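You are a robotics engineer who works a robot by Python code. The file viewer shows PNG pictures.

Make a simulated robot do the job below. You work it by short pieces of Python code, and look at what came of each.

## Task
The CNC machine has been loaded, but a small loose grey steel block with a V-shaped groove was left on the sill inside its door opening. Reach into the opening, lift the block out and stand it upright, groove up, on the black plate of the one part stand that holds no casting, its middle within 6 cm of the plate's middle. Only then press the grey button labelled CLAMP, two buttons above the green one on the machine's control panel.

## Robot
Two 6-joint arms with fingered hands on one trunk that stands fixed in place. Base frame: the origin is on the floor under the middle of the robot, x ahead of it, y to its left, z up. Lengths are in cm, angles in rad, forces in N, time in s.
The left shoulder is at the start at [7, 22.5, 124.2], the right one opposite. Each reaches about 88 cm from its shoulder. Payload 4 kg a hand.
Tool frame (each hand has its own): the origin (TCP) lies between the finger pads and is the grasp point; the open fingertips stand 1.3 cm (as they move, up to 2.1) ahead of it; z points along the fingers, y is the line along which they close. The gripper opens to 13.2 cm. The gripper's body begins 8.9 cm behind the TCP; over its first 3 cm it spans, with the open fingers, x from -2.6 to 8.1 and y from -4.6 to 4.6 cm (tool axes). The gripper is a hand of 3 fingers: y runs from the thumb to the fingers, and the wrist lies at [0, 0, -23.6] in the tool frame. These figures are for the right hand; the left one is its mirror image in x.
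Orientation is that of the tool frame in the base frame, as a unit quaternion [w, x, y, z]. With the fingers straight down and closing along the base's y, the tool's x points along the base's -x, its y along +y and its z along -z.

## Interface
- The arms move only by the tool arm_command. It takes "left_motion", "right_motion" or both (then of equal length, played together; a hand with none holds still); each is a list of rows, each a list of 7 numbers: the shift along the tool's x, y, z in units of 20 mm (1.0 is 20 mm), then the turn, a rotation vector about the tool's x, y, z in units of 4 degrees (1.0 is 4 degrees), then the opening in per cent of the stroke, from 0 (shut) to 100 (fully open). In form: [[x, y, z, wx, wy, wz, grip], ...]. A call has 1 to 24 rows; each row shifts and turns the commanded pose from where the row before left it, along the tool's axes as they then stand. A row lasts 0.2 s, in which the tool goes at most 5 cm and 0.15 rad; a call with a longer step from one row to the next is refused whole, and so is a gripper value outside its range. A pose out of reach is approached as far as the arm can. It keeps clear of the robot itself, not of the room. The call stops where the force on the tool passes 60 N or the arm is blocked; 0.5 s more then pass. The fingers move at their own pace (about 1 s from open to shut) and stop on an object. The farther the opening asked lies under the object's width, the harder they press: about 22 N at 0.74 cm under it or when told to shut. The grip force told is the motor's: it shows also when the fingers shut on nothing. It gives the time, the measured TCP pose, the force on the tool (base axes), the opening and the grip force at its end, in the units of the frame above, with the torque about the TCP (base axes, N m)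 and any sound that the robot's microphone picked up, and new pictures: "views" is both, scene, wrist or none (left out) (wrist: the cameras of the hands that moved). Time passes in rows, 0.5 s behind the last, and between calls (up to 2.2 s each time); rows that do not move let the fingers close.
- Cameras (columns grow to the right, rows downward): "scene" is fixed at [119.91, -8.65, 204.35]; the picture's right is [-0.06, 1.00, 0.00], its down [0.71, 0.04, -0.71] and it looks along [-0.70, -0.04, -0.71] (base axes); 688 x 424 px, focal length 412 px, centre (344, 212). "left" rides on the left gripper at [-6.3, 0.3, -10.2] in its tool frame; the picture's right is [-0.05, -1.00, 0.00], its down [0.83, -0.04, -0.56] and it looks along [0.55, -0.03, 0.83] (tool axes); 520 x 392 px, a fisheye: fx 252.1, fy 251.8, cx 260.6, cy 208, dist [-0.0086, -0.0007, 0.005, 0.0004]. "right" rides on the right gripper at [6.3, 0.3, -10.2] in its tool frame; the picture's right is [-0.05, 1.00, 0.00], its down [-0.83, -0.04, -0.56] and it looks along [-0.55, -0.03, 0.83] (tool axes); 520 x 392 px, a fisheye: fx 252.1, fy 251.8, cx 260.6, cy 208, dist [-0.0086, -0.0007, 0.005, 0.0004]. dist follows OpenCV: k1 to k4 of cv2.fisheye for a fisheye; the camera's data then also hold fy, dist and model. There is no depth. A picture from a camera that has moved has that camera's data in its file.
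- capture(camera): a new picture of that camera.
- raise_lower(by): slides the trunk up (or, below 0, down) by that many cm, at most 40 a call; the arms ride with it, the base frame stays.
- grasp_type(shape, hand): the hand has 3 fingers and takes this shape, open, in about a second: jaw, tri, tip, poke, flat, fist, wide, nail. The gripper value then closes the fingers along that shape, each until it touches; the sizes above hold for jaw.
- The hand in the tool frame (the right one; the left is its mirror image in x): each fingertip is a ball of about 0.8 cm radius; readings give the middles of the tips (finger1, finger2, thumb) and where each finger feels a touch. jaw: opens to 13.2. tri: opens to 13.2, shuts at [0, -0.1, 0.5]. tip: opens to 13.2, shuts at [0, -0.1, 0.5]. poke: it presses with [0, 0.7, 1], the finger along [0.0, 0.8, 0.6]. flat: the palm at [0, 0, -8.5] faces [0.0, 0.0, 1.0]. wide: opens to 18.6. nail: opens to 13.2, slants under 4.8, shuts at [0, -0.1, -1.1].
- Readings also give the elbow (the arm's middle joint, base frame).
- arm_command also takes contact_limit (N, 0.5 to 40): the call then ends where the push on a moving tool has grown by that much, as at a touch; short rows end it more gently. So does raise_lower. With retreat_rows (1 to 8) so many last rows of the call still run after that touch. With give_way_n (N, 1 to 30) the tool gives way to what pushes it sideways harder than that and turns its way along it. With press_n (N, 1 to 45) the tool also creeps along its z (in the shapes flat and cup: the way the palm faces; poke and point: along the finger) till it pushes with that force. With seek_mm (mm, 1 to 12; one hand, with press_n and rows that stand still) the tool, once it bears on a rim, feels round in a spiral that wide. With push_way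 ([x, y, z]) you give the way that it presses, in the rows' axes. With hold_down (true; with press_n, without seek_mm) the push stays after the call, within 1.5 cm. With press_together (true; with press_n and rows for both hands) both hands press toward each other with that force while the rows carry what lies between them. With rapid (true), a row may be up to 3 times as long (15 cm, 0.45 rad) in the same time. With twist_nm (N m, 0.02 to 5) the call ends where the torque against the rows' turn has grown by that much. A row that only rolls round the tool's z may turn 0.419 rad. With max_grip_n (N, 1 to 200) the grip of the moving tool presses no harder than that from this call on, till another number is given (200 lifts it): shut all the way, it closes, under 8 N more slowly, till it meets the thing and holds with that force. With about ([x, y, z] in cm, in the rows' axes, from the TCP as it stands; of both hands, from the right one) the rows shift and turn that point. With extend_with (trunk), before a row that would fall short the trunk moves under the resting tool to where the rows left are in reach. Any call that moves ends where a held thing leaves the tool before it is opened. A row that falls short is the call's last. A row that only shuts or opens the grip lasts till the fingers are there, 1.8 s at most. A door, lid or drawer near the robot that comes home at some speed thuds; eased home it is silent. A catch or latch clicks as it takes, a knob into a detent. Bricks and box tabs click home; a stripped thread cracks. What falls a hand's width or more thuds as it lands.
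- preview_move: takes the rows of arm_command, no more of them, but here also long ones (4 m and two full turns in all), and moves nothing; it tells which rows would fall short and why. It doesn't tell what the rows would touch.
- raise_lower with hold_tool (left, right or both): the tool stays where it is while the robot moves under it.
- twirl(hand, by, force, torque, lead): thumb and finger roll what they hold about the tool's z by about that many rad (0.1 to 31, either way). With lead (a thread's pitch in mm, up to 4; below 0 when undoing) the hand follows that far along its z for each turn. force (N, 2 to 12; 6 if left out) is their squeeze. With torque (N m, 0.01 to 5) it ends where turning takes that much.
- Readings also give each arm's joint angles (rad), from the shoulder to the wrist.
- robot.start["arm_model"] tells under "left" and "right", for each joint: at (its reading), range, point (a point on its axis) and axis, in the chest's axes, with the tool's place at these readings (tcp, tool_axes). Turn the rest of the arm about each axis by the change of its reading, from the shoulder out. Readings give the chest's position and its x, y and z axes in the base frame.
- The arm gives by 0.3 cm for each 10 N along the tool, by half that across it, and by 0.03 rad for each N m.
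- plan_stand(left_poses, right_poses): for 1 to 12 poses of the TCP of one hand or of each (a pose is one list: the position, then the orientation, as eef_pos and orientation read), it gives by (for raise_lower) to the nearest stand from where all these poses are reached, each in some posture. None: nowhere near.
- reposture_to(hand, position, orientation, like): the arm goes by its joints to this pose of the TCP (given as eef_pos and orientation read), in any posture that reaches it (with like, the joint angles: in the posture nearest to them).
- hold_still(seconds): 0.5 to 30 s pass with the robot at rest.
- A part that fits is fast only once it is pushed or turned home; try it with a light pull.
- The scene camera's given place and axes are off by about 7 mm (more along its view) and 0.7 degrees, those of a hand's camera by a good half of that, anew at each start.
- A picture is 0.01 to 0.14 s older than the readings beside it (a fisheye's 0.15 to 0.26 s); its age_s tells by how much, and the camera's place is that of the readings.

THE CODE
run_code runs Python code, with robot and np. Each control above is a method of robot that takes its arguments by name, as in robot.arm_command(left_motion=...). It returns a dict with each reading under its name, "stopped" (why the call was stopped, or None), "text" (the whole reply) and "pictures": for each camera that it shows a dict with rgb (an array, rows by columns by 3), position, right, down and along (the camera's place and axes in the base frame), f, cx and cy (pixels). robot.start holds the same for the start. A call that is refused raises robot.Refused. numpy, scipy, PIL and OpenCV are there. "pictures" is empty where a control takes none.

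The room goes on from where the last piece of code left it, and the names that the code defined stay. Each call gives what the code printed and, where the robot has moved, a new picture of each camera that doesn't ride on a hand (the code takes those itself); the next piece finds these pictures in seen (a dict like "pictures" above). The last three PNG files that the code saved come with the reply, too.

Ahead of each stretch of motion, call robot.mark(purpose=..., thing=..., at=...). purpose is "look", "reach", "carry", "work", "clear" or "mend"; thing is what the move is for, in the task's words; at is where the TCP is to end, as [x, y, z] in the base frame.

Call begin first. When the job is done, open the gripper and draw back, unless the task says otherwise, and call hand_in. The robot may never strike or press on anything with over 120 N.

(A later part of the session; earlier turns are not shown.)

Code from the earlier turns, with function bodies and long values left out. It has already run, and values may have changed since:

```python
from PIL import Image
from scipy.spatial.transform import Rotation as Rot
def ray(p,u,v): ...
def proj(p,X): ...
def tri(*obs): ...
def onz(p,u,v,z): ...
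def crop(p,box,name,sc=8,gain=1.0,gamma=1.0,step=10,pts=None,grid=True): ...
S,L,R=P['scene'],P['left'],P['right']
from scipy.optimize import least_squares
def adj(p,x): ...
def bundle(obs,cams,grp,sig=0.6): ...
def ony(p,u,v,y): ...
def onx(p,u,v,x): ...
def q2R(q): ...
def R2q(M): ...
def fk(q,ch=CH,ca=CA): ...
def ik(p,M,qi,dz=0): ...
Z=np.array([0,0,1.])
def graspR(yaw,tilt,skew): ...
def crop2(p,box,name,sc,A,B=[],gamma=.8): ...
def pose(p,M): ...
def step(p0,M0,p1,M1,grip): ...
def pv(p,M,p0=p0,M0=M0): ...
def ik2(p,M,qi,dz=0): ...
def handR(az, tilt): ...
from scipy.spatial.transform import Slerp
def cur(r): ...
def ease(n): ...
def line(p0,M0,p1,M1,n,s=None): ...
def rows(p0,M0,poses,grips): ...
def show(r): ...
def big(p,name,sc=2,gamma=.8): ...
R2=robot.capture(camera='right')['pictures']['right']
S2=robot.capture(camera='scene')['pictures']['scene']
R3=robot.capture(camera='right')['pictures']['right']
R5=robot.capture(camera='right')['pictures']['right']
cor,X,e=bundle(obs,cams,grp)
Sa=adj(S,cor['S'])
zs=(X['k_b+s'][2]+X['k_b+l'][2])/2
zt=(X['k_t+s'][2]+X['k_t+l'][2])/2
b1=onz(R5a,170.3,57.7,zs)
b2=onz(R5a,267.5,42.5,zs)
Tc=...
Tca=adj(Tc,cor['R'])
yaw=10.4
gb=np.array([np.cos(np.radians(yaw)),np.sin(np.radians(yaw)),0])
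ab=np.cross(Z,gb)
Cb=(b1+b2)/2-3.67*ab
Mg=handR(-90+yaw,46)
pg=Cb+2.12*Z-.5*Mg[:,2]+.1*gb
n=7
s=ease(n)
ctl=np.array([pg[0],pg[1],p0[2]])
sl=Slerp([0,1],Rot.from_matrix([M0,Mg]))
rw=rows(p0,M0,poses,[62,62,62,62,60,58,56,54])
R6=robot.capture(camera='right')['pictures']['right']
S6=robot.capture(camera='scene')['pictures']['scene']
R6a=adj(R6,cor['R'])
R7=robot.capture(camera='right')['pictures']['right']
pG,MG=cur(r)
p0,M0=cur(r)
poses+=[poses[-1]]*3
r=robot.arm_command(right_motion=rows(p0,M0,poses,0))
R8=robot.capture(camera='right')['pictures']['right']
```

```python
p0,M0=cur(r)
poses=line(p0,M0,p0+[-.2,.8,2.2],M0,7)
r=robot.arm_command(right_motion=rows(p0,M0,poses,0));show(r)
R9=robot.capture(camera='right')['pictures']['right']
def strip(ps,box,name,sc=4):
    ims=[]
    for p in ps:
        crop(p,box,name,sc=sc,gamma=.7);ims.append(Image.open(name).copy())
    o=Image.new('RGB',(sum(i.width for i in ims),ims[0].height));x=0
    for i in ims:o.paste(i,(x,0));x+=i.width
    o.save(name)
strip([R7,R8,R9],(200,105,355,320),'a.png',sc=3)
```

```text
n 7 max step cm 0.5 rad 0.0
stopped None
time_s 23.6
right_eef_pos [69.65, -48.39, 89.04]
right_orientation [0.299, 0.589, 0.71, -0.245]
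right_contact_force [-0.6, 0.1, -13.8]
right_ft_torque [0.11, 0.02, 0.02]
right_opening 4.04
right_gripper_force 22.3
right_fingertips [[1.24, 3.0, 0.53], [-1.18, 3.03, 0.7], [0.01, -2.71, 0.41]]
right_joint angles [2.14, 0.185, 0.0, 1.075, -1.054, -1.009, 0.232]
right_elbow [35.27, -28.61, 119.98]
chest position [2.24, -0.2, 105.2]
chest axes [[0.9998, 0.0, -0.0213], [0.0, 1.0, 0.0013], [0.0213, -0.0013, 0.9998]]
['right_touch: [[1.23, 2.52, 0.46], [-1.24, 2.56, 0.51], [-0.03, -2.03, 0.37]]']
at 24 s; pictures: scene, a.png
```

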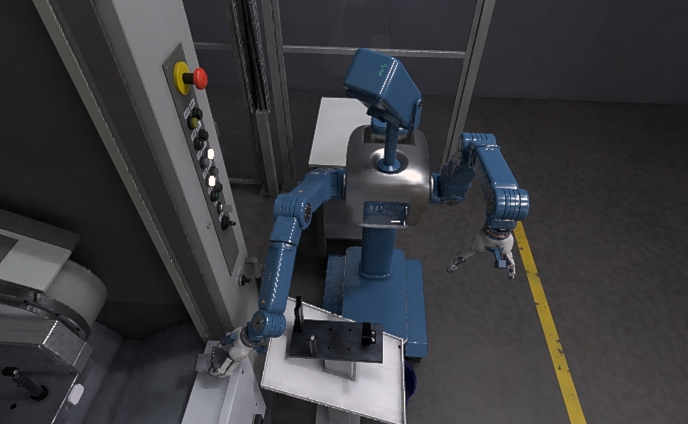

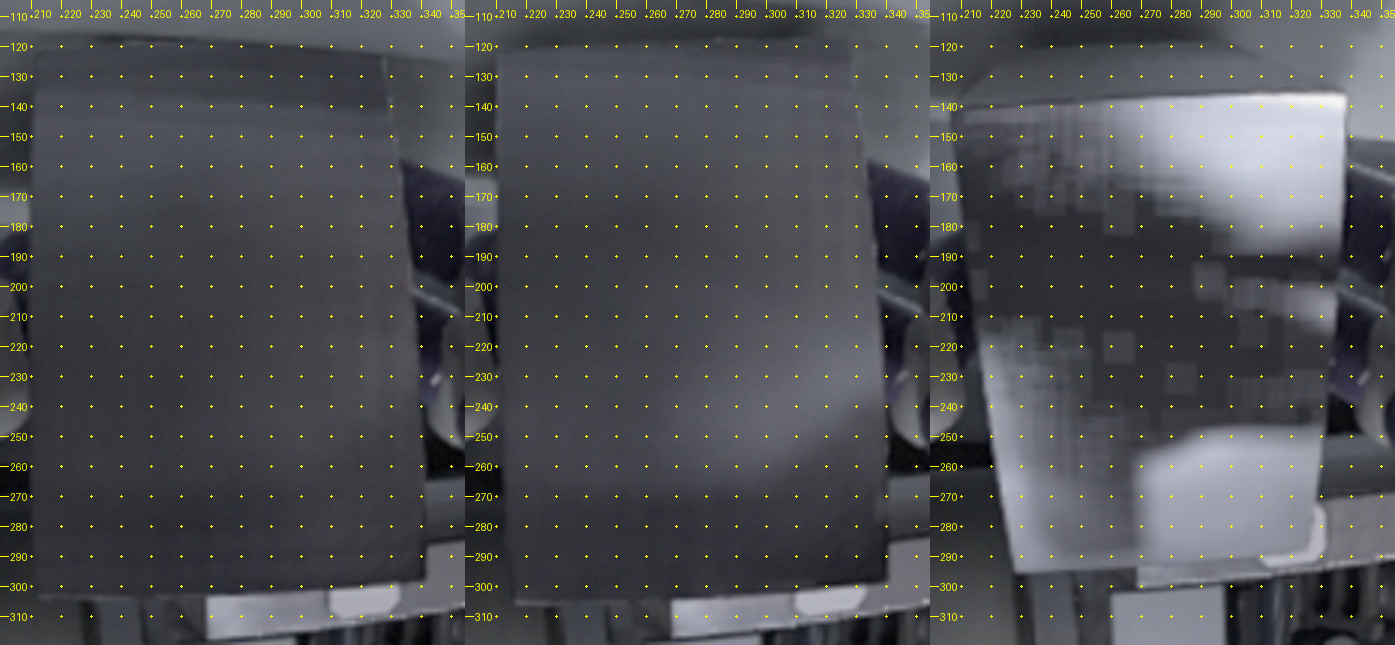

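```python
rr=robot.capture(camera='right');R10=rr['pictures']['right'];print(rr['text'][:300])
S10=robot.capture(camera='scene')['pictures']['scene']
big(R10,'b.png');crop(S10,(180,335,250,400),'c.png',sc=12,gamma=.8)
crop(R10,(190,95,360,320),'a.png',sc=5,gamma=.7)
```

```text
taken
at 24 s; pictures: b.png, c.png, a.png
```

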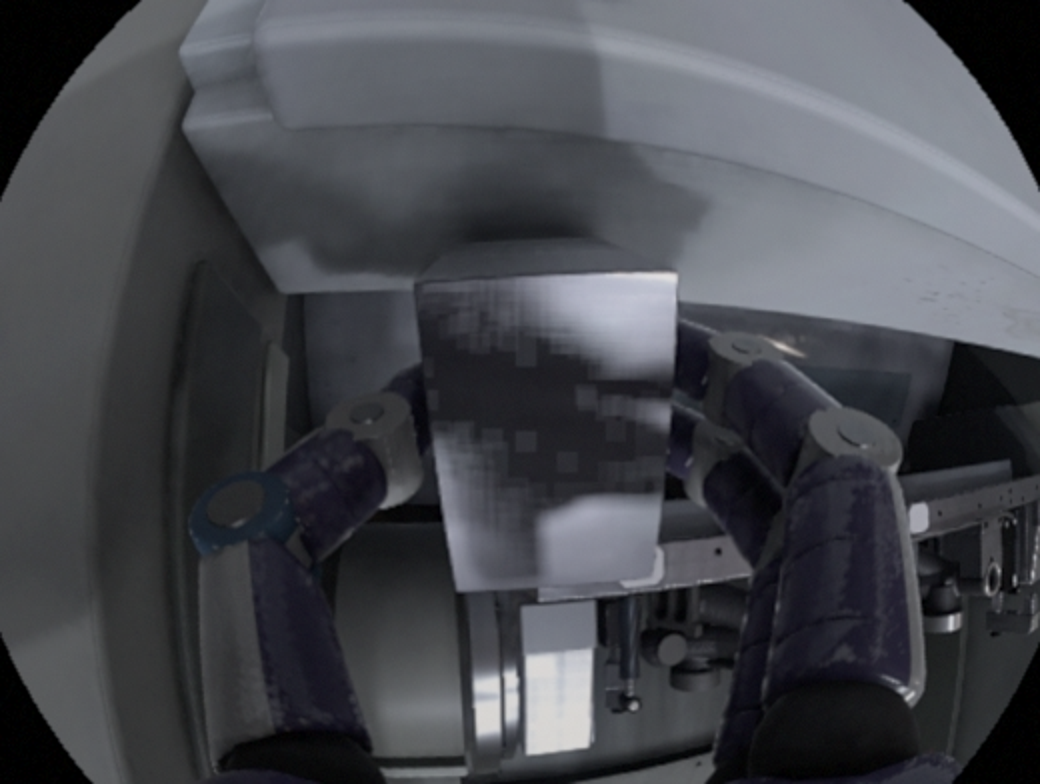

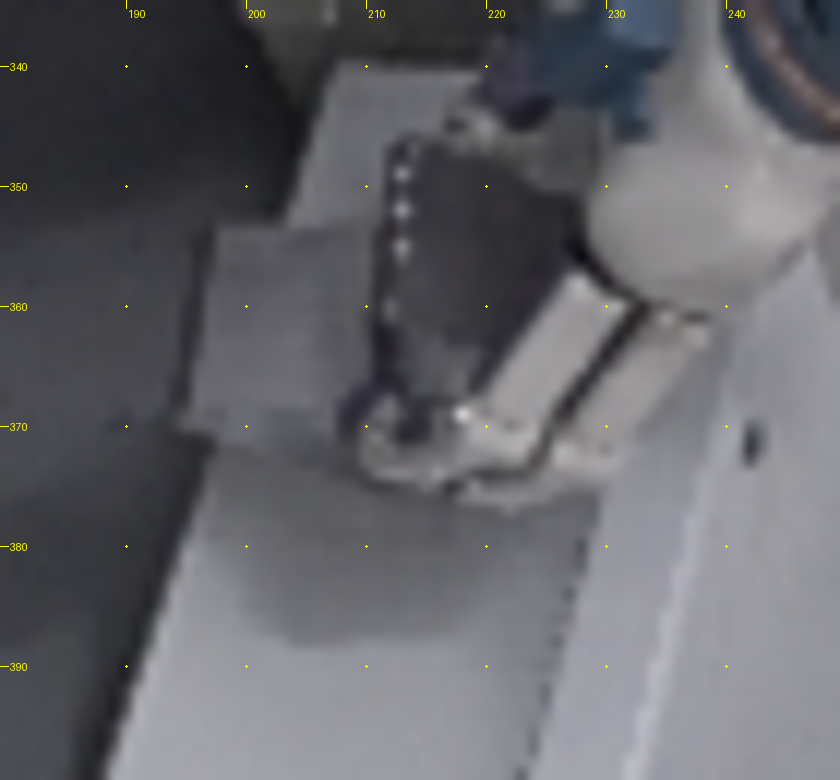

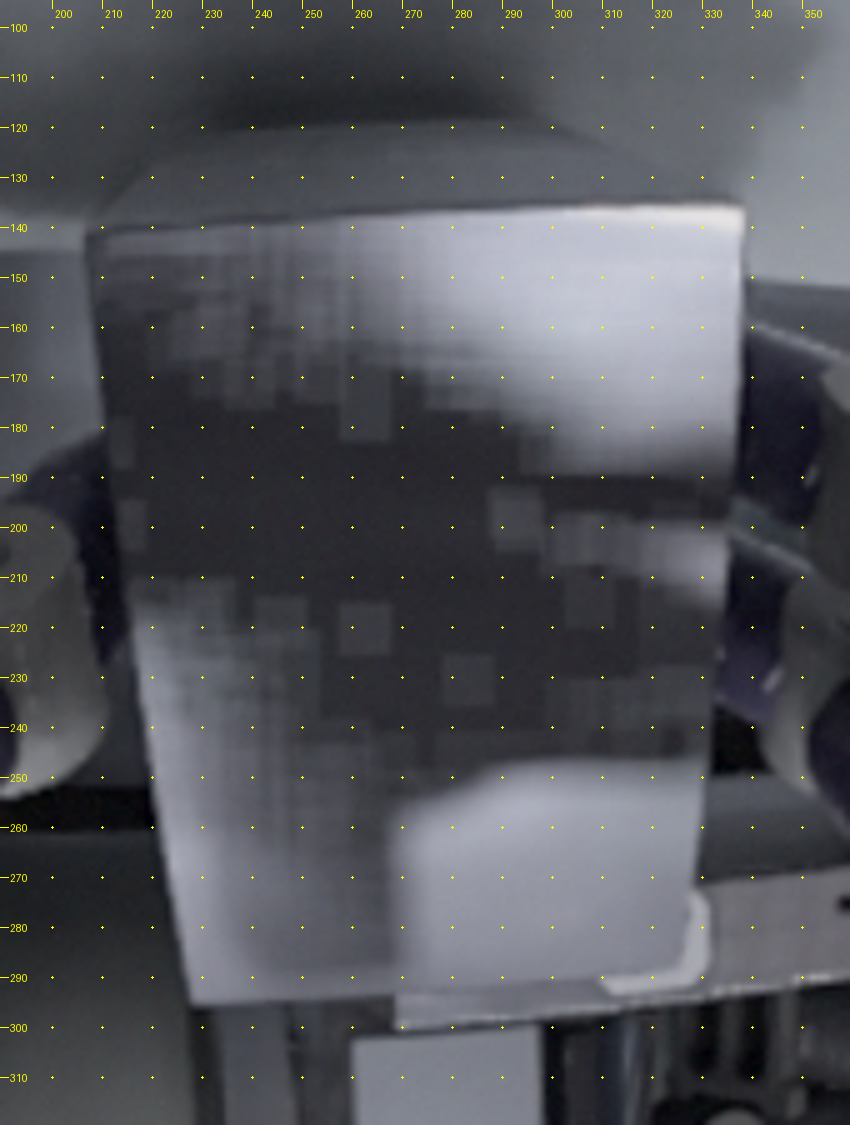

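```python
W,Ln,H=4.45,7.4,6.72
def fitblock(items,init):
    # items: (camera,(g,a,h),(u,v))
    def res(v):
        Rb=Rot.from_rotvec(v[3:]).as_matrix()
        return np.concatenate([proj(c,v[:3]+Rb@np.array(b))-uv for c,b,uv in items])
    o=least_squares(res,init);return o.x[:3],Rot.from_rotvec(o.x[3:]).as_matrix(),np.abs(o.fun).max()
def report(o,Rb,e,p,M,r):
    print('base centre',o.round(2),'up',Rb[:,2].round(3),'tilt',np.degrees(np.arccos(Rb[2,2])).round(1),'err',round(e,1))
    print('lowest corners',[(o+Rb@[sg*W/2,sa*Ln/2,0]).round(2) for sa in (1,-1) for sg in (-1,1)])
    print('tips in block',[(Rb.T@(p+M@np.array(t)-o)).round(2) for t in r['right_fingertips']])
R10a=adj(R10,cor['R'])
o,Rb,e=fitblock([(R10a,(-W/2,Ln/2,0),(206.5,141.5)),(R10a,(W/2,Ln/2,0),(338.5,136)),(R10a,(-W/2,Ln/2,H),(228,295.5)),(R10a,(W/2,Ln/2,H),(326,289)),(R10a,(-W/2,-Ln/2,0),(228,122)),(R10a,(W/2,-Ln/2,0),(296,119))],np.r_[70,-48,87,.4,0,.18])
report(o,Rb,e,*cur(r),r)
R7a=adj(R7,cor['R'])
o7,Rb7,e=fitblock([(R7a,(-W/2,Ln/2,0),(211.5,122)),(R7a,(W/2,Ln/2,0),(327,118)),(R7a,(-W/2,Ln/2,H),(212.5,303.5)),(R7a,(W/2,Ln/2,H),(341.5,298))],np.r_[70,-48,84,0,0,.18])
report(o7,Rb7,e,pG,MG,r)
print([proj(Sa,o+Rb@np.array(b)).round(1) for b in [(-W/2,-Ln/2,H),(W/2,-Ln/2,H),(-W/2,Ln/2,H),(W/2,Ln/2,H)]])
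```

```text
base centre [ 69.6  -47.09  85.74] up [ 0.106 -0.565  0.818] tilt 35.1 err 2.3
lowest corners [array([ 66.96, -44.44,  87.91]), array([ 71.36, -43.74,  87.83]), array([ 67.85, -50.44,  83.66]), array([ 72.24, -49.73,  83.57])]
tips in block [array([2.79, 0.62, 2.14]), array([2.84, 0.06, 4.5 ]), array([-2.91,  0.34,  3.36])]
base centre [ 70.26 -49.53  83.37] up [-0.006 -0.016  1.   ] tilt 1.0 err 0.4
lowest corners [array([ 67.34, -46.34,  83.4 ]), array([ 71.71, -45.47,  83.44]), array([ 68.81, -53.6 ,  83.3 ]), array([ 73.17, -52.72,  83.34])]
tips in block [array([2.84, 0.75, 1.13]), array([ 2.86, -1.02,  2.78]), array([-2.87,  0.08,  2.17])]
[array([196.6, 353.9]), array([194.2, 369. ]), array([214.5, 345.6]), array([212.6, 360.8])]
at 24 s; pictures: none, as the robot has not moved
```

```python
rh=robot.hold_still(seconds=2);print(rh['text'])
R11=robot.capture(camera='right')['pictures']['right']
strip([R10,R11],(195,100,350,310),'a.png',sc=4)
crop(R8,(200,105,355,320),'b.png',sc=5,gamma=.55)
```

```text
time_s: 25.6
left_eef_pos: [55.12, 22.38, 118.8]
left_orientation: [-0.003, -0.001, 1.0, 0.0]
left_contact_force: [0.3, 0.8, -0.2]
left_mean force: [0.07, 0.03, 0.04]
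left_ft_torque: [-0.01, 0.02, -0.01]
left_opening: 13.2
left_gripper_force: 0.1
left_shape: jaw
left_fingertips: [[-1.27, 7.43, 0.46], [1.15, 7.41, 0.52], [0.06, -7.51, 0.4]]
left_joint angles: [2.763, 0.0, 0.0, 0.986, 0.0, -1.761, 1.571]
left_elbow: [21.49, 22.25, 133.94]
right_eef_pos: [69.65, -48.42, 89.02]
right_orientation: [0.3, 0.588, 0.71, -0.245]
right_contact_force: [-0.2, -0.7, -14.3]
right_mean force: [-0.13, -0.04, -14.34]
right_ft_torque: [0.11, 0.02, 0.03]
right_opening: 4.04
right_gripper_force: 22.0
right_shape: jaw
right_fingertips: [[1.24, 3.0, 0.53], [-1.18, 3.03, 0.7], [0.01, -2.71, 0.41]]
right_touch: [[1.19, 2.46, 0.47], [-1.23, 2.53, 0.5], [-0.07, -2.04, 0.46]]
right_joint angles: [2.14, 0.185, 0.0, 1.075, -1.054, -1.009, 0.232]
right_elbow: [35.27, -28.61, 119.98]
trunk travel left (down, up): [-58.6, 25.4]
chest position: [2.25, -0.21, 105.2]
chest axes: [[0.9998, 0.0, -0.0213], [0.0, 1.0, 0.0014], [0.0213, -0.0014, 0.9998]]
at 26 s; pictures: scene, a.png, b.png
```

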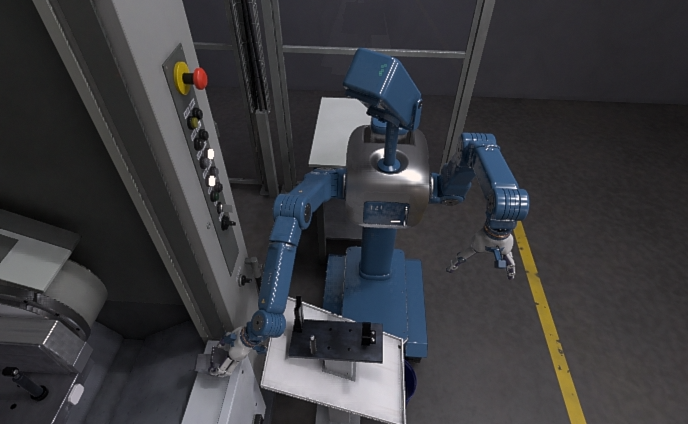

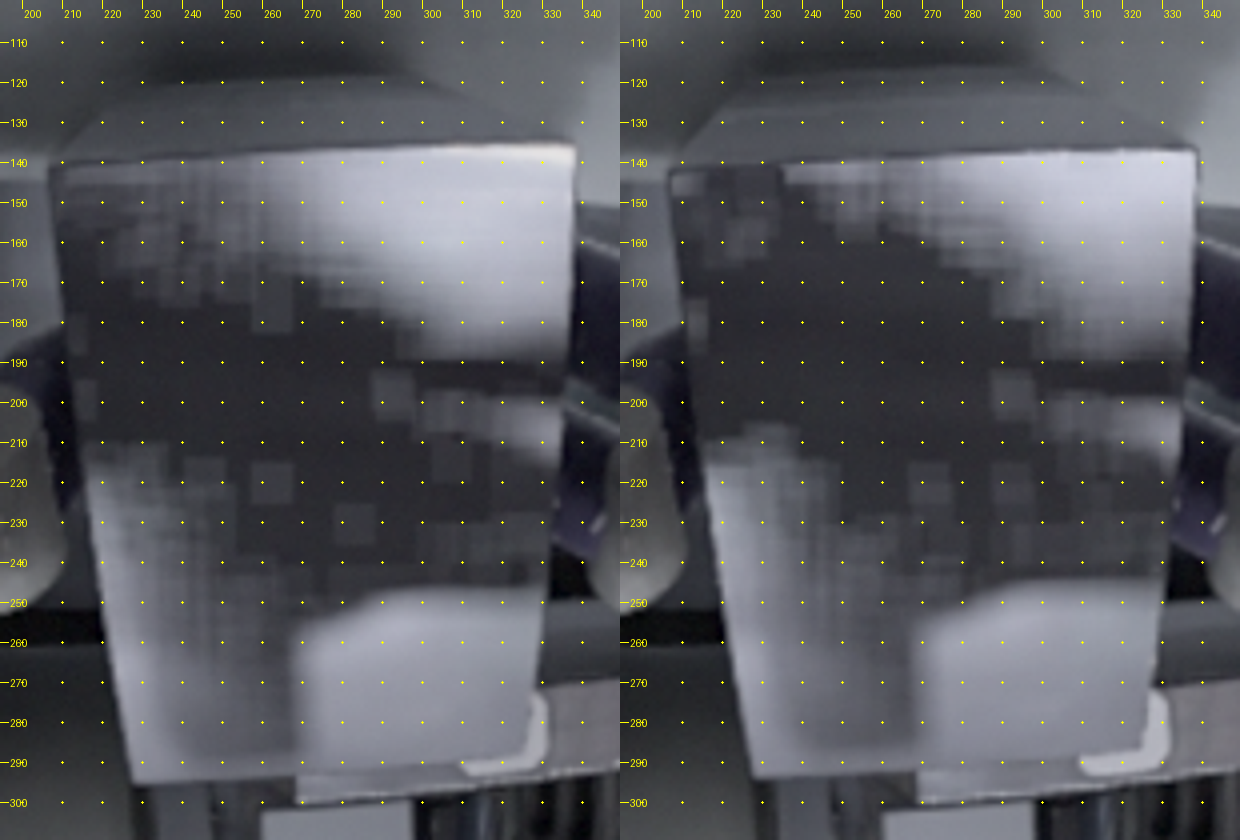

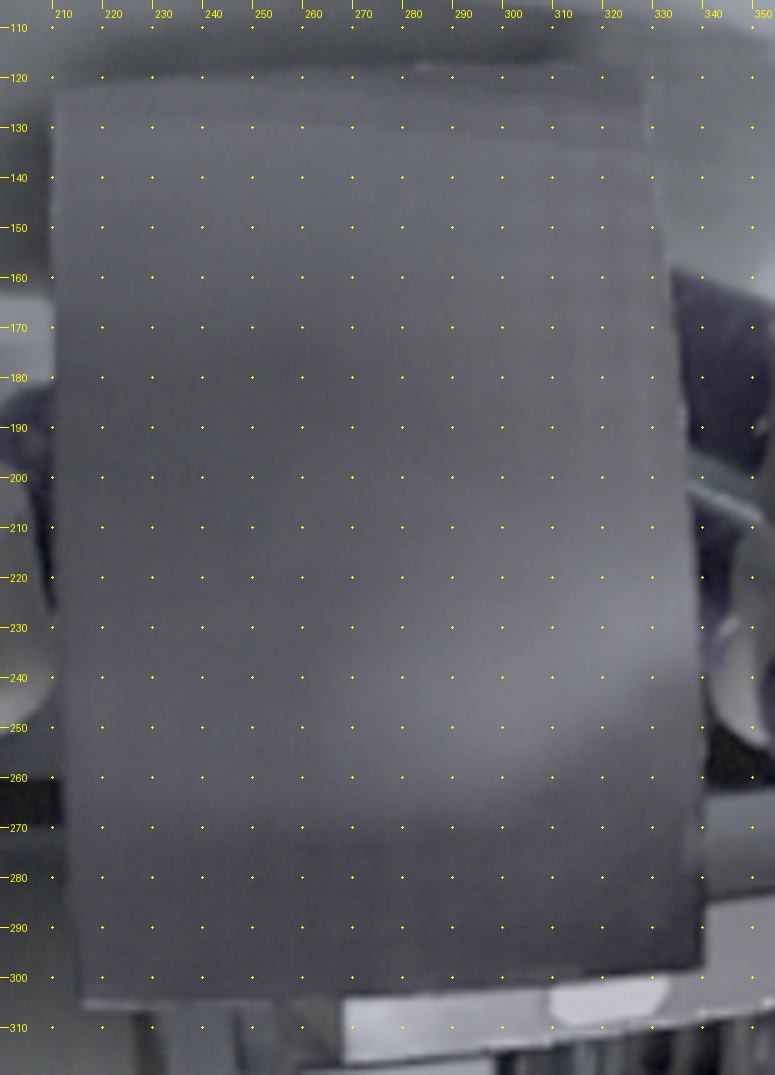

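```python
def fit4(Rc,uv,init):
    c=adj(Rc,cor['R'])
    return fitblock([(c,b,q) for b,q in zip([(-W/2,Ln/2,0),(W/2,Ln/2,0),(-W/2,Ln/2,H),(W/2,Ln/2,H)],uv)],init)
def campose(Rc):
    Mc=np.stack([Rc['right'],Rc['down'],Rc['along']],1);Mt=np.stack([Tc['right'],Tc['down'],Tc['along']],1)
    M=Mc@np.linalg.inv(Mt);return Rc['position']-M@Tc['position'],M
for nme,Rc,uv in (('R7',R7,[(211.5,122),(327,118),(212.5,303.5),(341.5,298)]),('R8',R8,[(210,122.5),(329,117.5),(216,306),(340.5,298)]),
   ('R10',R10,[(206.5,141.5),(338.5,136),(228,295.5),(326,289)]),('R11',R11,[(206.5,142.5),(338.5,137.3),(228.3,294),(325.5,287.5)])):
    o,Rb,e=fit4(Rc,uv,np.r_[70,-48,85,.2,0,.18]);print(nme);report(o,Rb,e,*campose(Rc),rh)
    print('com',(o+2.85*Rb[:,2]).round(2))
strip([R7,R11],(195,100,355,320),'a.png',sc=4)
crop(R11,(195,105,355,155),'b.png',sc=8,gamma=.5)
```

```text
R7
base centre [ 70.26 -49.53  83.37] up [-0.006 -0.016  1.   ] tilt 1.0 err 0.4
lowest corners [array([ 67.34, -46.34,  83.4 ]), array([ 71.71, -45.47,  83.44]), array([ 68.81, -53.6 ,  83.3 ]), array([ 73.17, -52.72,  83.34])]
tips in block [array([3.08, 0.85, 1.04]), array([ 3.1 , -0.92,  2.69]), array([-2.63,  0.18,  2.06])]
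com [ 70.24 -49.58  86.22]
R8
base centre [ 70.22 -49.5   83.76] up [ 0.02  -0.108  0.994] tilt 6.3 err 0.6
lowest corners [array([ 67.35, -46.3 ,  84.16]), array([ 71.73, -45.47,  84.16]), array([ 68.72, -53.53,  83.35]), array([ 73.09, -52.7 ,  83.35])]
tips in block [array([3.11, 0.72, 1.2 ]), array([ 3.14, -0.9 ,  3.  ]), array([-2.6 ,  0.06,  2.22])]
com [ 70.28 -49.81  86.59]
R10
base centre [ 69.67 -47.12  85.75] up [ 0.107 -0.559  0.823] tilt 34.7 err 0.1
lowest corners [array([ 66.96, -44.51,  87.87]), array([ 71.34, -43.73,  87.83]), array([ 68.  , -50.51,  83.67]), array([ 72.38, -49.73,  83.63])]
tips in block [array([3.11, 0.52, 1.9 ]), array([ 3.13, -0.06,  4.26]), array([-2.61,  0.34,  3.11])]
com [ 69.98 -48.71  88.1 ]
R11
base centre [ 69.67 -47.13  85.7 ] up [ 0.11  -0.576  0.81 ] tilt 35.9 err 0.2
lowest corners [array([ 66.96, -44.57,  87.89]), array([ 71.34, -43.78,  87.85]), array([ 67.99, -50.47,  83.55]), array([ 72.37, -49.69,  83.51])]
tips in block [array([3.1 , 0.54, 1.94]), array([3.13, 0.02, 4.3 ]), array([-2.61,  0.4 ,  3.14])]
com [ 69.98 -48.77  88.01]
at 26 s; pictures: a.png, b.png
```

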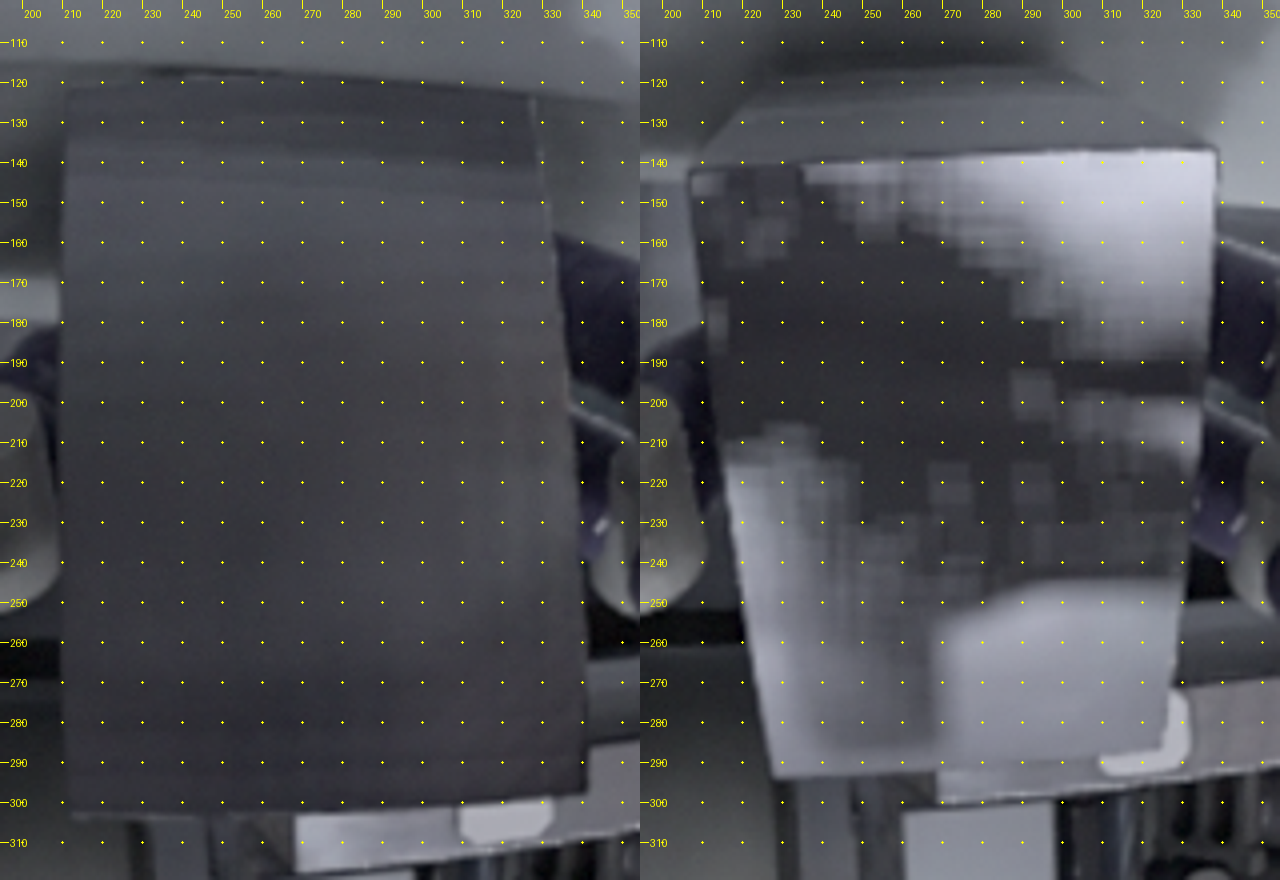

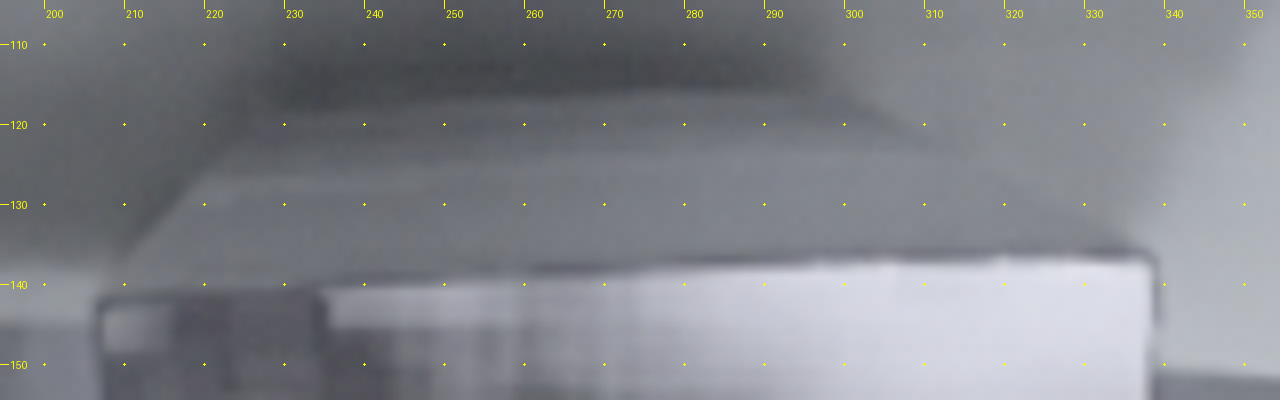

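```python
crop(R7,(80,150,260,392),'a.png',sc=4,gamma=.5)
crop(R7,(300,140,480,392),'b.png',sc=4,gamma=.5)
crop(R5,(100,140,460,392),'c.png',sc=3,gamma=.5)
```

```text
at 26 s; pictures: a.png, b.png, c.png
```

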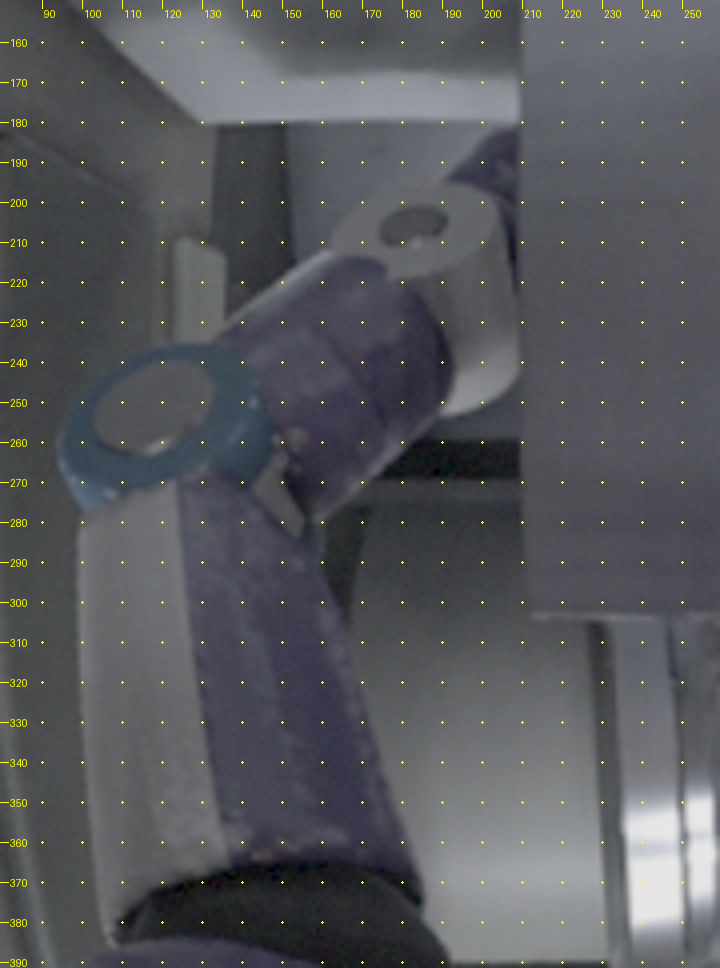

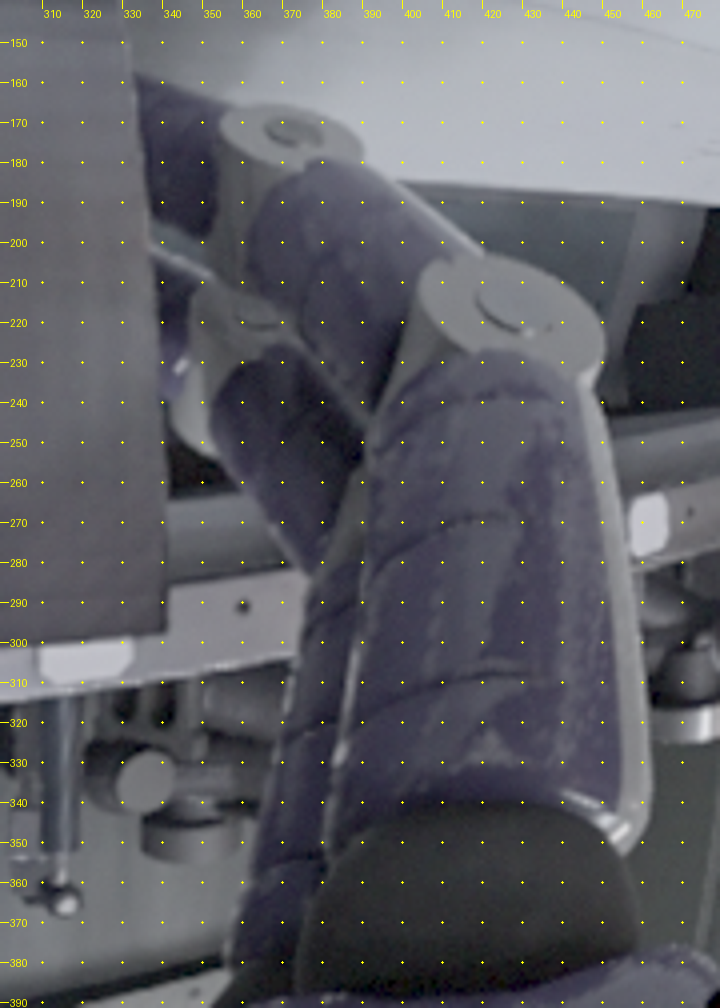

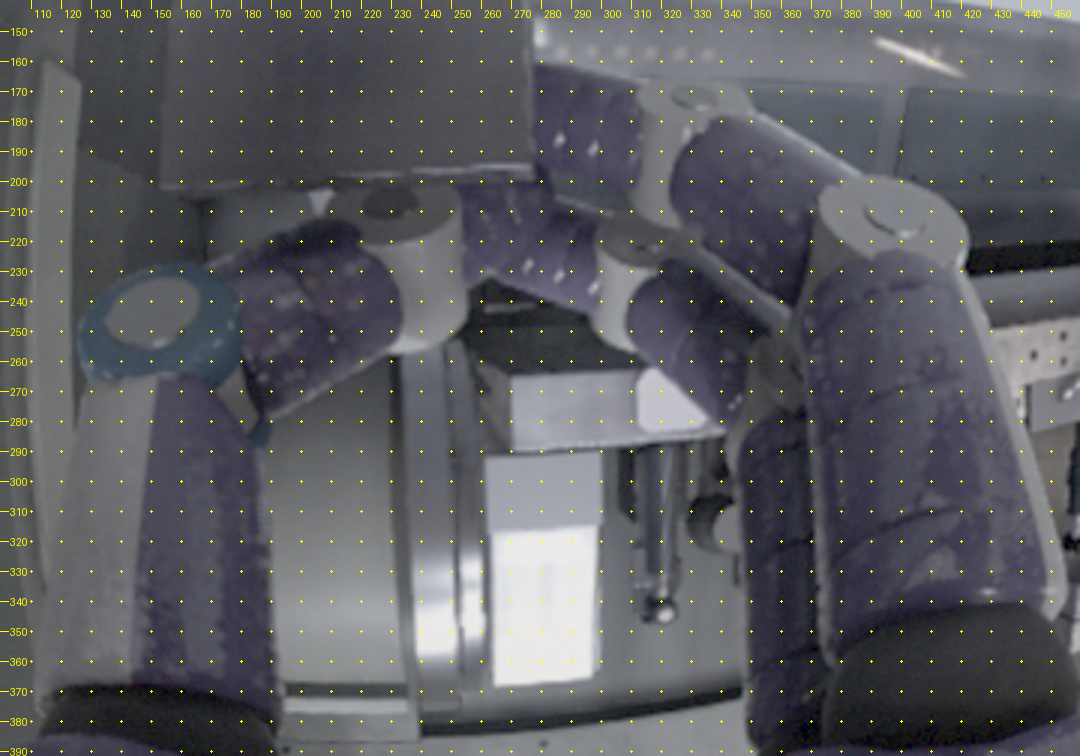

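```python
Tm=dict(Tca);Tm['position']=np.array([6.2,-0.25,-10.3])
print('open 4.07 thumb',[onx(Tm,u,v,-.3)[1:] for u,v in [(193,243),(158,281),(165,310),(175,345),(185,375),(192,391)]])
print('open 4.07 f2',[onx(Tm,u,v,-1.5)[1:] for u,v in [(343,245),(353,250),(377,283),(369,325),(361,355),(357,383)]])
print('open 4.07 f1',[onx(Tm,u,v,.9)[1:] for u,v in [(391,250),(389,290),(382,345),(374,385)]])
print('shut thumb',[onx(Tm,u,v,-.3)[1:] for u,v in [(253,245),(186,283),(188,330),(192,375)]])
print('shut f2',[onx(Tm,u,v,-1.5)[1:] for u,v in [(296,245),(342,285),(347,330),(348,380)]])
print('palm edge',[onx(Tm,u,v,x) for u,v in [(130,385),(420,388),(450,380)] for x in (2.0,2.8)])
print('thumb discs',[(onx(Tm,*a,1.0)[1:],onx(Tm,*b,1.1)[1:]) for a,b in [((183,206),(118,250)),((229,207),(151,244))]])
print('f1 discs',[(onx(Tm,*a,2.1)[1:],onx(Tm,*b,2.2)[1:]) for a,b in [((373,172),(428,215)),((331,172),(397,212))]])
crop(S,(255,190,355,265),'a.png',sc=10,gamma=.7)
crop(S2,(215,310,300,390),'b.png',sc=11,gamma=.7)
```

```text
open 4.07 thumb [array([-3.11, -2.88]), array([-4.05, -4.91]), array([-3.47, -6.13]), array([-2.89, -7.34]), array([-2.46, -8.25]), array([-2.21, -8.69])]
open 4.07 f2 [array([ 3.35, -2.12]), array([ 3.73, -2.5 ]), array([ 4.19, -4.54]), array([ 3.26, -6.37]), array([ 2.68, -7.46]), array([ 2.34, -8.4 ])]
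open 4.07 f1 [array([ 3.79, -5.11]), array([ 3.08, -6.64]), array([ 2.33, -8.2 ]), array([ 1.89, -9.12])]
shut thumb [array([-0.69, -3.1 ]), array([-2.97, -4.97]), array([-2.58, -6.8 ]), array([-2.27, -8.23])]
shut f2 [array([ 1.18, -1.91]), array([ 2.7 , -4.42]), array([ 2.42, -6.43]), array([ 2.08, -8.24])]
palm edge [array([ 2.  , -2.66, -9.33]), array([ 2.8 , -2.2 , -9.52]), array([ 2.  ,  2.27, -9.66]), array([ 2.8 ,  1.79, -9.79]), array([ 2.  ,  2.93, -9.73]), array([ 2.8 ,  2.32, -9.84])]
thumb discs [(array([-3.42, -2.12]), array([-5.16, -4.82])), (array([-1.53, -2.35]), array([-3.97, -4.51]))]
f1 discs [(array([ 4.16, -1.95]), array([ 4.79, -5.1 ])), (array([ 2.39, -1.91]), array([ 3.73, -4.84]))]
at 26 s; pictures: a.png, b.png
```

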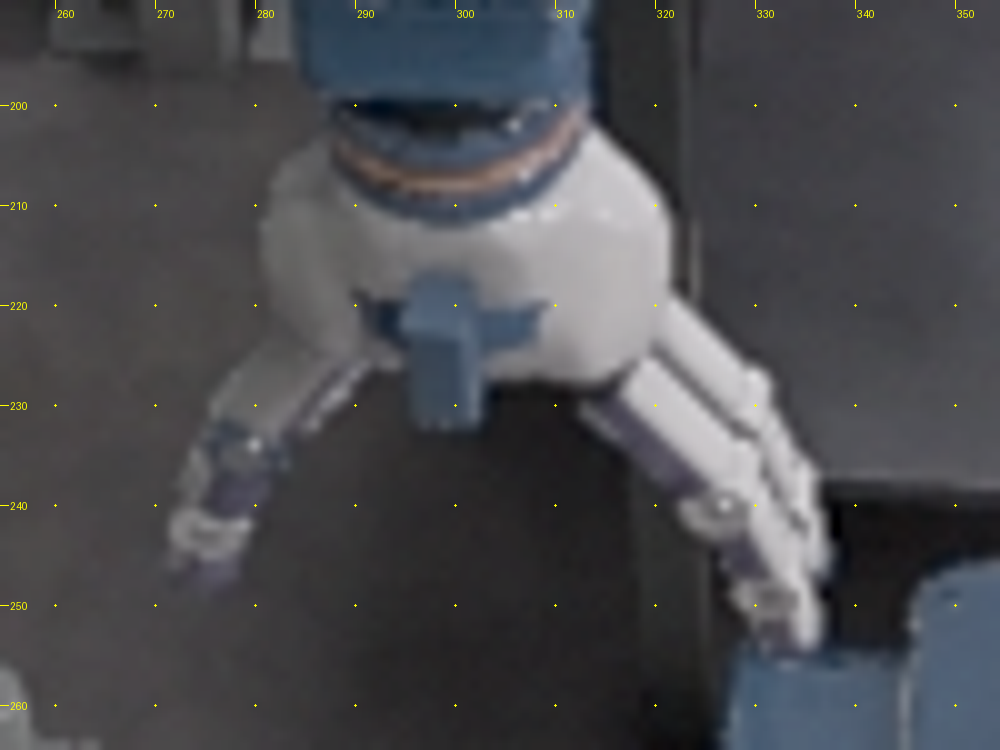

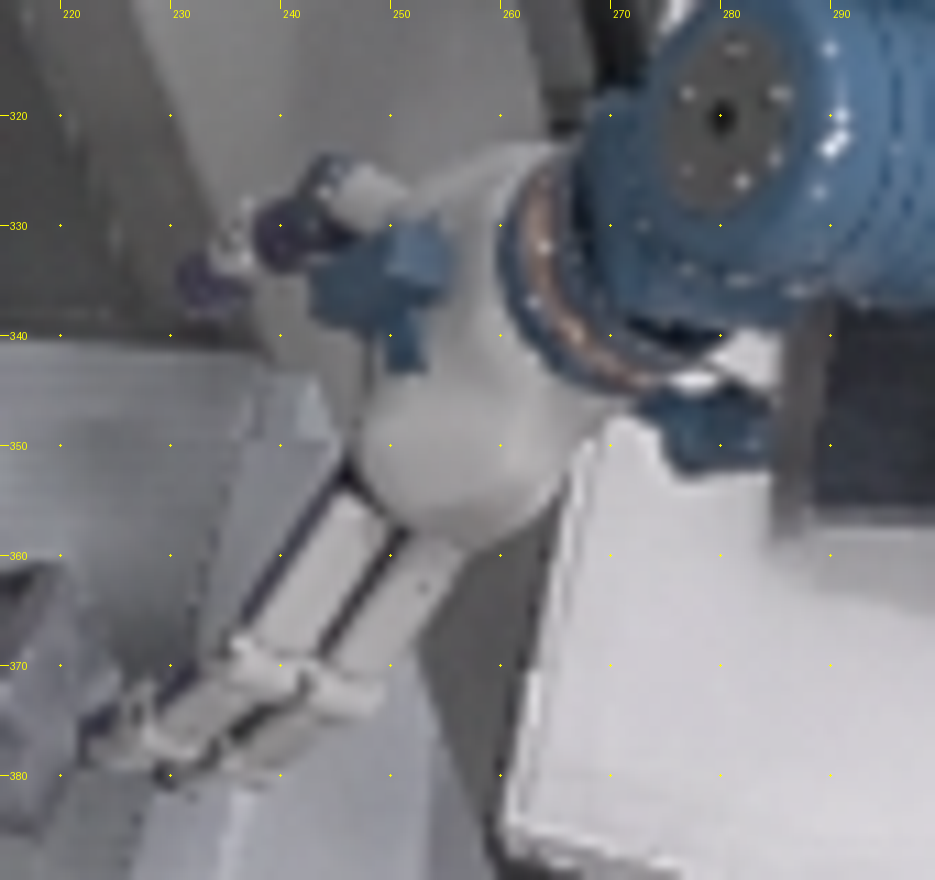

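```python
def prof(Rc,u,v0,v1):
    a=Rc['rgb'][v0:v1,u-4:u+5].astype(float).mean((1,2));return [(v0+i,int(x)) for i,x in enumerate(a)]
crop(R7,(130,0,400,135),'a.png',sc=5,gamma=.9,gain=1.3)
crop(R11,(130,0,400,135),'b.png',sc=5,gamma=.9,gain=1.3)
def line_yz(items):
    A=[];b=[]
    for Rc,u,v in items:
        o,d=ray(adj(Rc,cor['R']),u,v);nrm=np.array([-d[2],d[1]]);nrm/=np.linalg.norm(nrm);A.append(nrm);b.append(nrm@o[1:])
    x=np.linalg.lstsq(np.array(A),np.array(b),rcond=None)[0];return x.round(2),(np.array(A)@x-b).round(2)
print('lip inner',line_yz([(R2,220,65.5),(R3,250,90.5),(R7,200,116),(R11,200,62.5),(R,164,158),(R5,230,37.5)]))
print('lip outer highlight',line_yz([(R2,220,39),(R3,250,20),(R7,200,49.5),(R11,190,14),(R,174.5,158)]))
print('sill inner',line_yz([(R2,200,121.5),(R3,160,168),(R7,170,179.5),(R11,180,145.5),(R,128,162)]))
```

```text
lip inner (array([-44.32,  84.47]), array([ 0.05,  0.05, -0.09, -0.03, -0.03,  0.06]))
lip outer highlight (array([-41.97,  84.16]), array([ 0.1 ,  0.02, -0.18,  0.1 , -0.05]))
sill inner (array([-54.43,  83.37]), array([ 0.1 ,  0.07, -0.11, -0.05, -0.02]))
at 26 s; pictures: a.png, b.png
```

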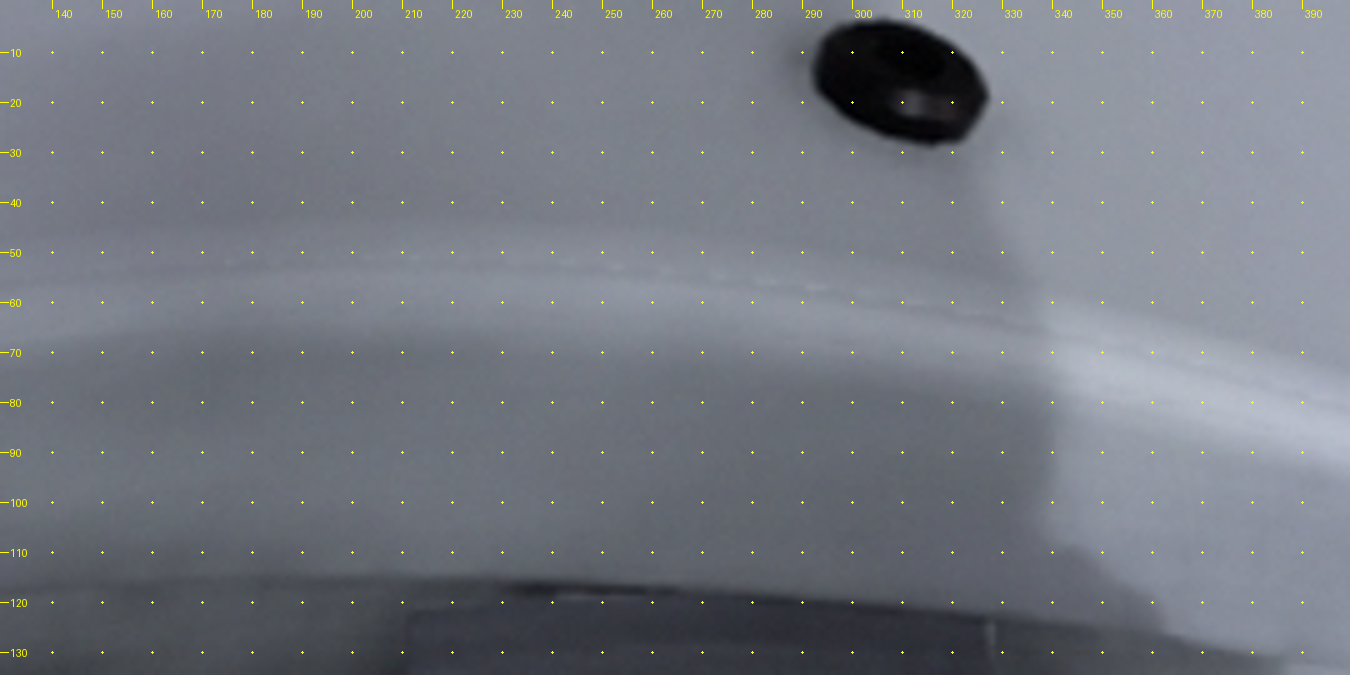

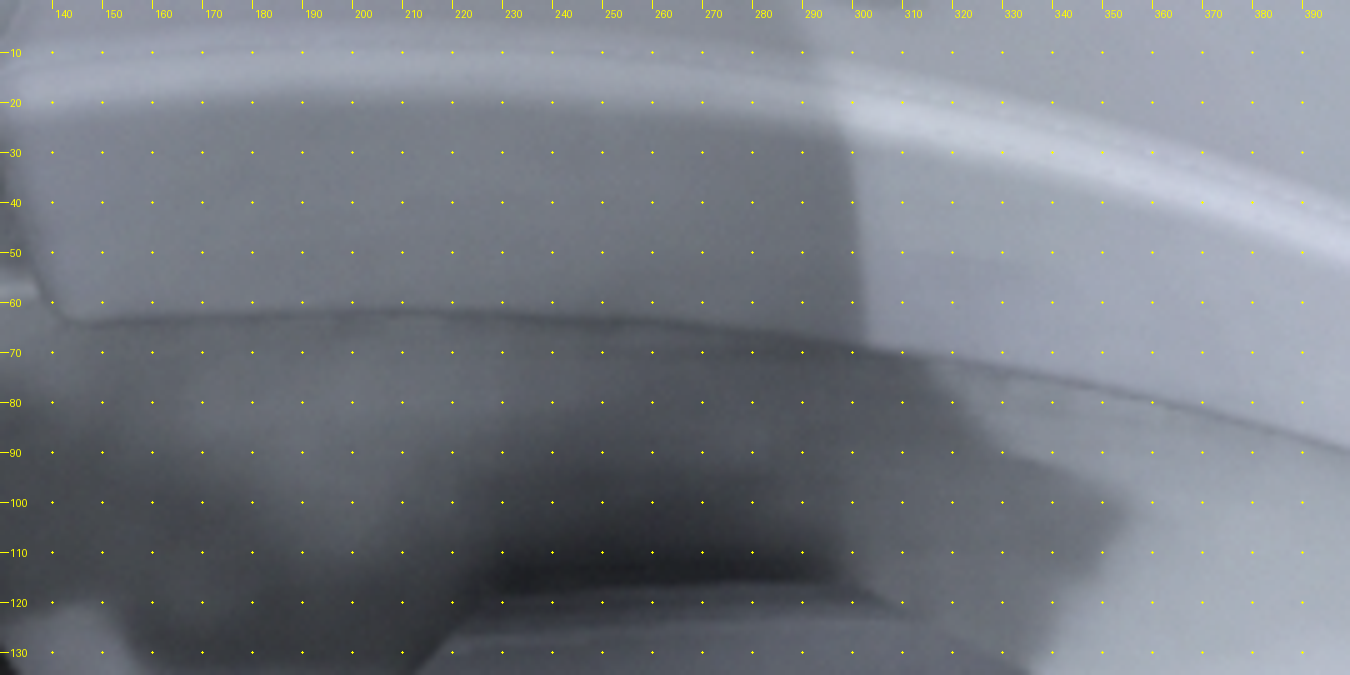

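```python
r=rh;p0,M0=cur(r)
o,Rb,e=fit4(R11,[(206.5,142.5),(338.5,137.3),(228.3,294),(325.5,287.5)],np.r_[70,-48,85,.5,0,.18])
E0=o+Rb@[0,-Ln/2,0];E1=np.array([E0[0]+.4,-48.9,83.38]);gax=Rb[:,0]*[1,1,0];gax/=np.linalg.norm(gax)
n=12;poses=[]
for t in ease(n):
    Q=Rot.from_rotvec(-gax*np.radians(23.5)*t).as_matrix()
    poses.append((E0+(E1-E0)*min(1,t*1.5)+Q@(p0-E0)-Z*.55*max(0,(t-.6)/.4),Q@M0))
poses+=[poses[-1]]*3
pe,Me=poses[-1];print(E0,pe,np.degrees(np.arccos(-Me[2,2])),(pe+Me@[8.1,0,-8.9]).round(1))
rw=rows(p0,M0,poses,0)
t=robot.preview_move(right_motion=rw)['text'];print(t)
assert 'every row' in t
robot.mark(purpose='mend',thing='grey steel block with the V-shaped groove',at=[float(v) for v in pe])
r=robot.arm_command(right_motion=rw);show(r);print(r.get('right_mean force'))
R12=robot.capture(camera='right')['pictures']['right']
S12=robot.capture(camera='scene')['pictures']['scene']
big(R12,'a.png');crop(S12,(180,320,300,410),'c.png',sc=8,gamma=.8)
```

```text
[ 70.17600109 -50.07941084  83.53162827] [ 69.68922303 -45.22734526  87.17485645] 69.07764488736228 [ 67.6 -34.2  82.8]
n 15 max step cm 0.51 rad 0.051
every row is in reach
right fingertips at the last pose, as now bent (base frame): [[72.7, -44.7, 85.8], [72.9, -45.6, 88.0], [67.2, -46.1, 86.9]]
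stopped None
time_s 28.7
right_eef_pos [69.6, -45.23, 87.59]
right_orientation [0.441, 0.527, 0.63, -0.362]
right_contact_force [-1.7, -3.4, -3.4]
right_ft_torque [0.06, -0.13, -0.04]
right_opening 4.04
right_gripper_force 22.1
right_fingertips [[1.24, 3.0, 0.53], [-1.17, 2.86, 0.51], [0.01, -2.71, 0.41]]
right_joint angles [1.986, 0.017, 0.0, 1.131, -1.435, -1.194, 0.681]
right_elbow [37.6, -23.13, 115.44]
chest position [2.07, -0.01, 105.13]
chest axes [[0.9998, 0.0, -0.0194], [0.0, 1.0, 0.0008], [0.0194, -0.0008, 0.9998]]
['right_touch: [[1.19, 2.59, 0.52], [-1.14, 2.41, 0.53], [-0.02, -2.17, 0.33]]']
[-1.25, -2.88, -3.33]
at 29 s; pictures: scene, a.png, c.png
```

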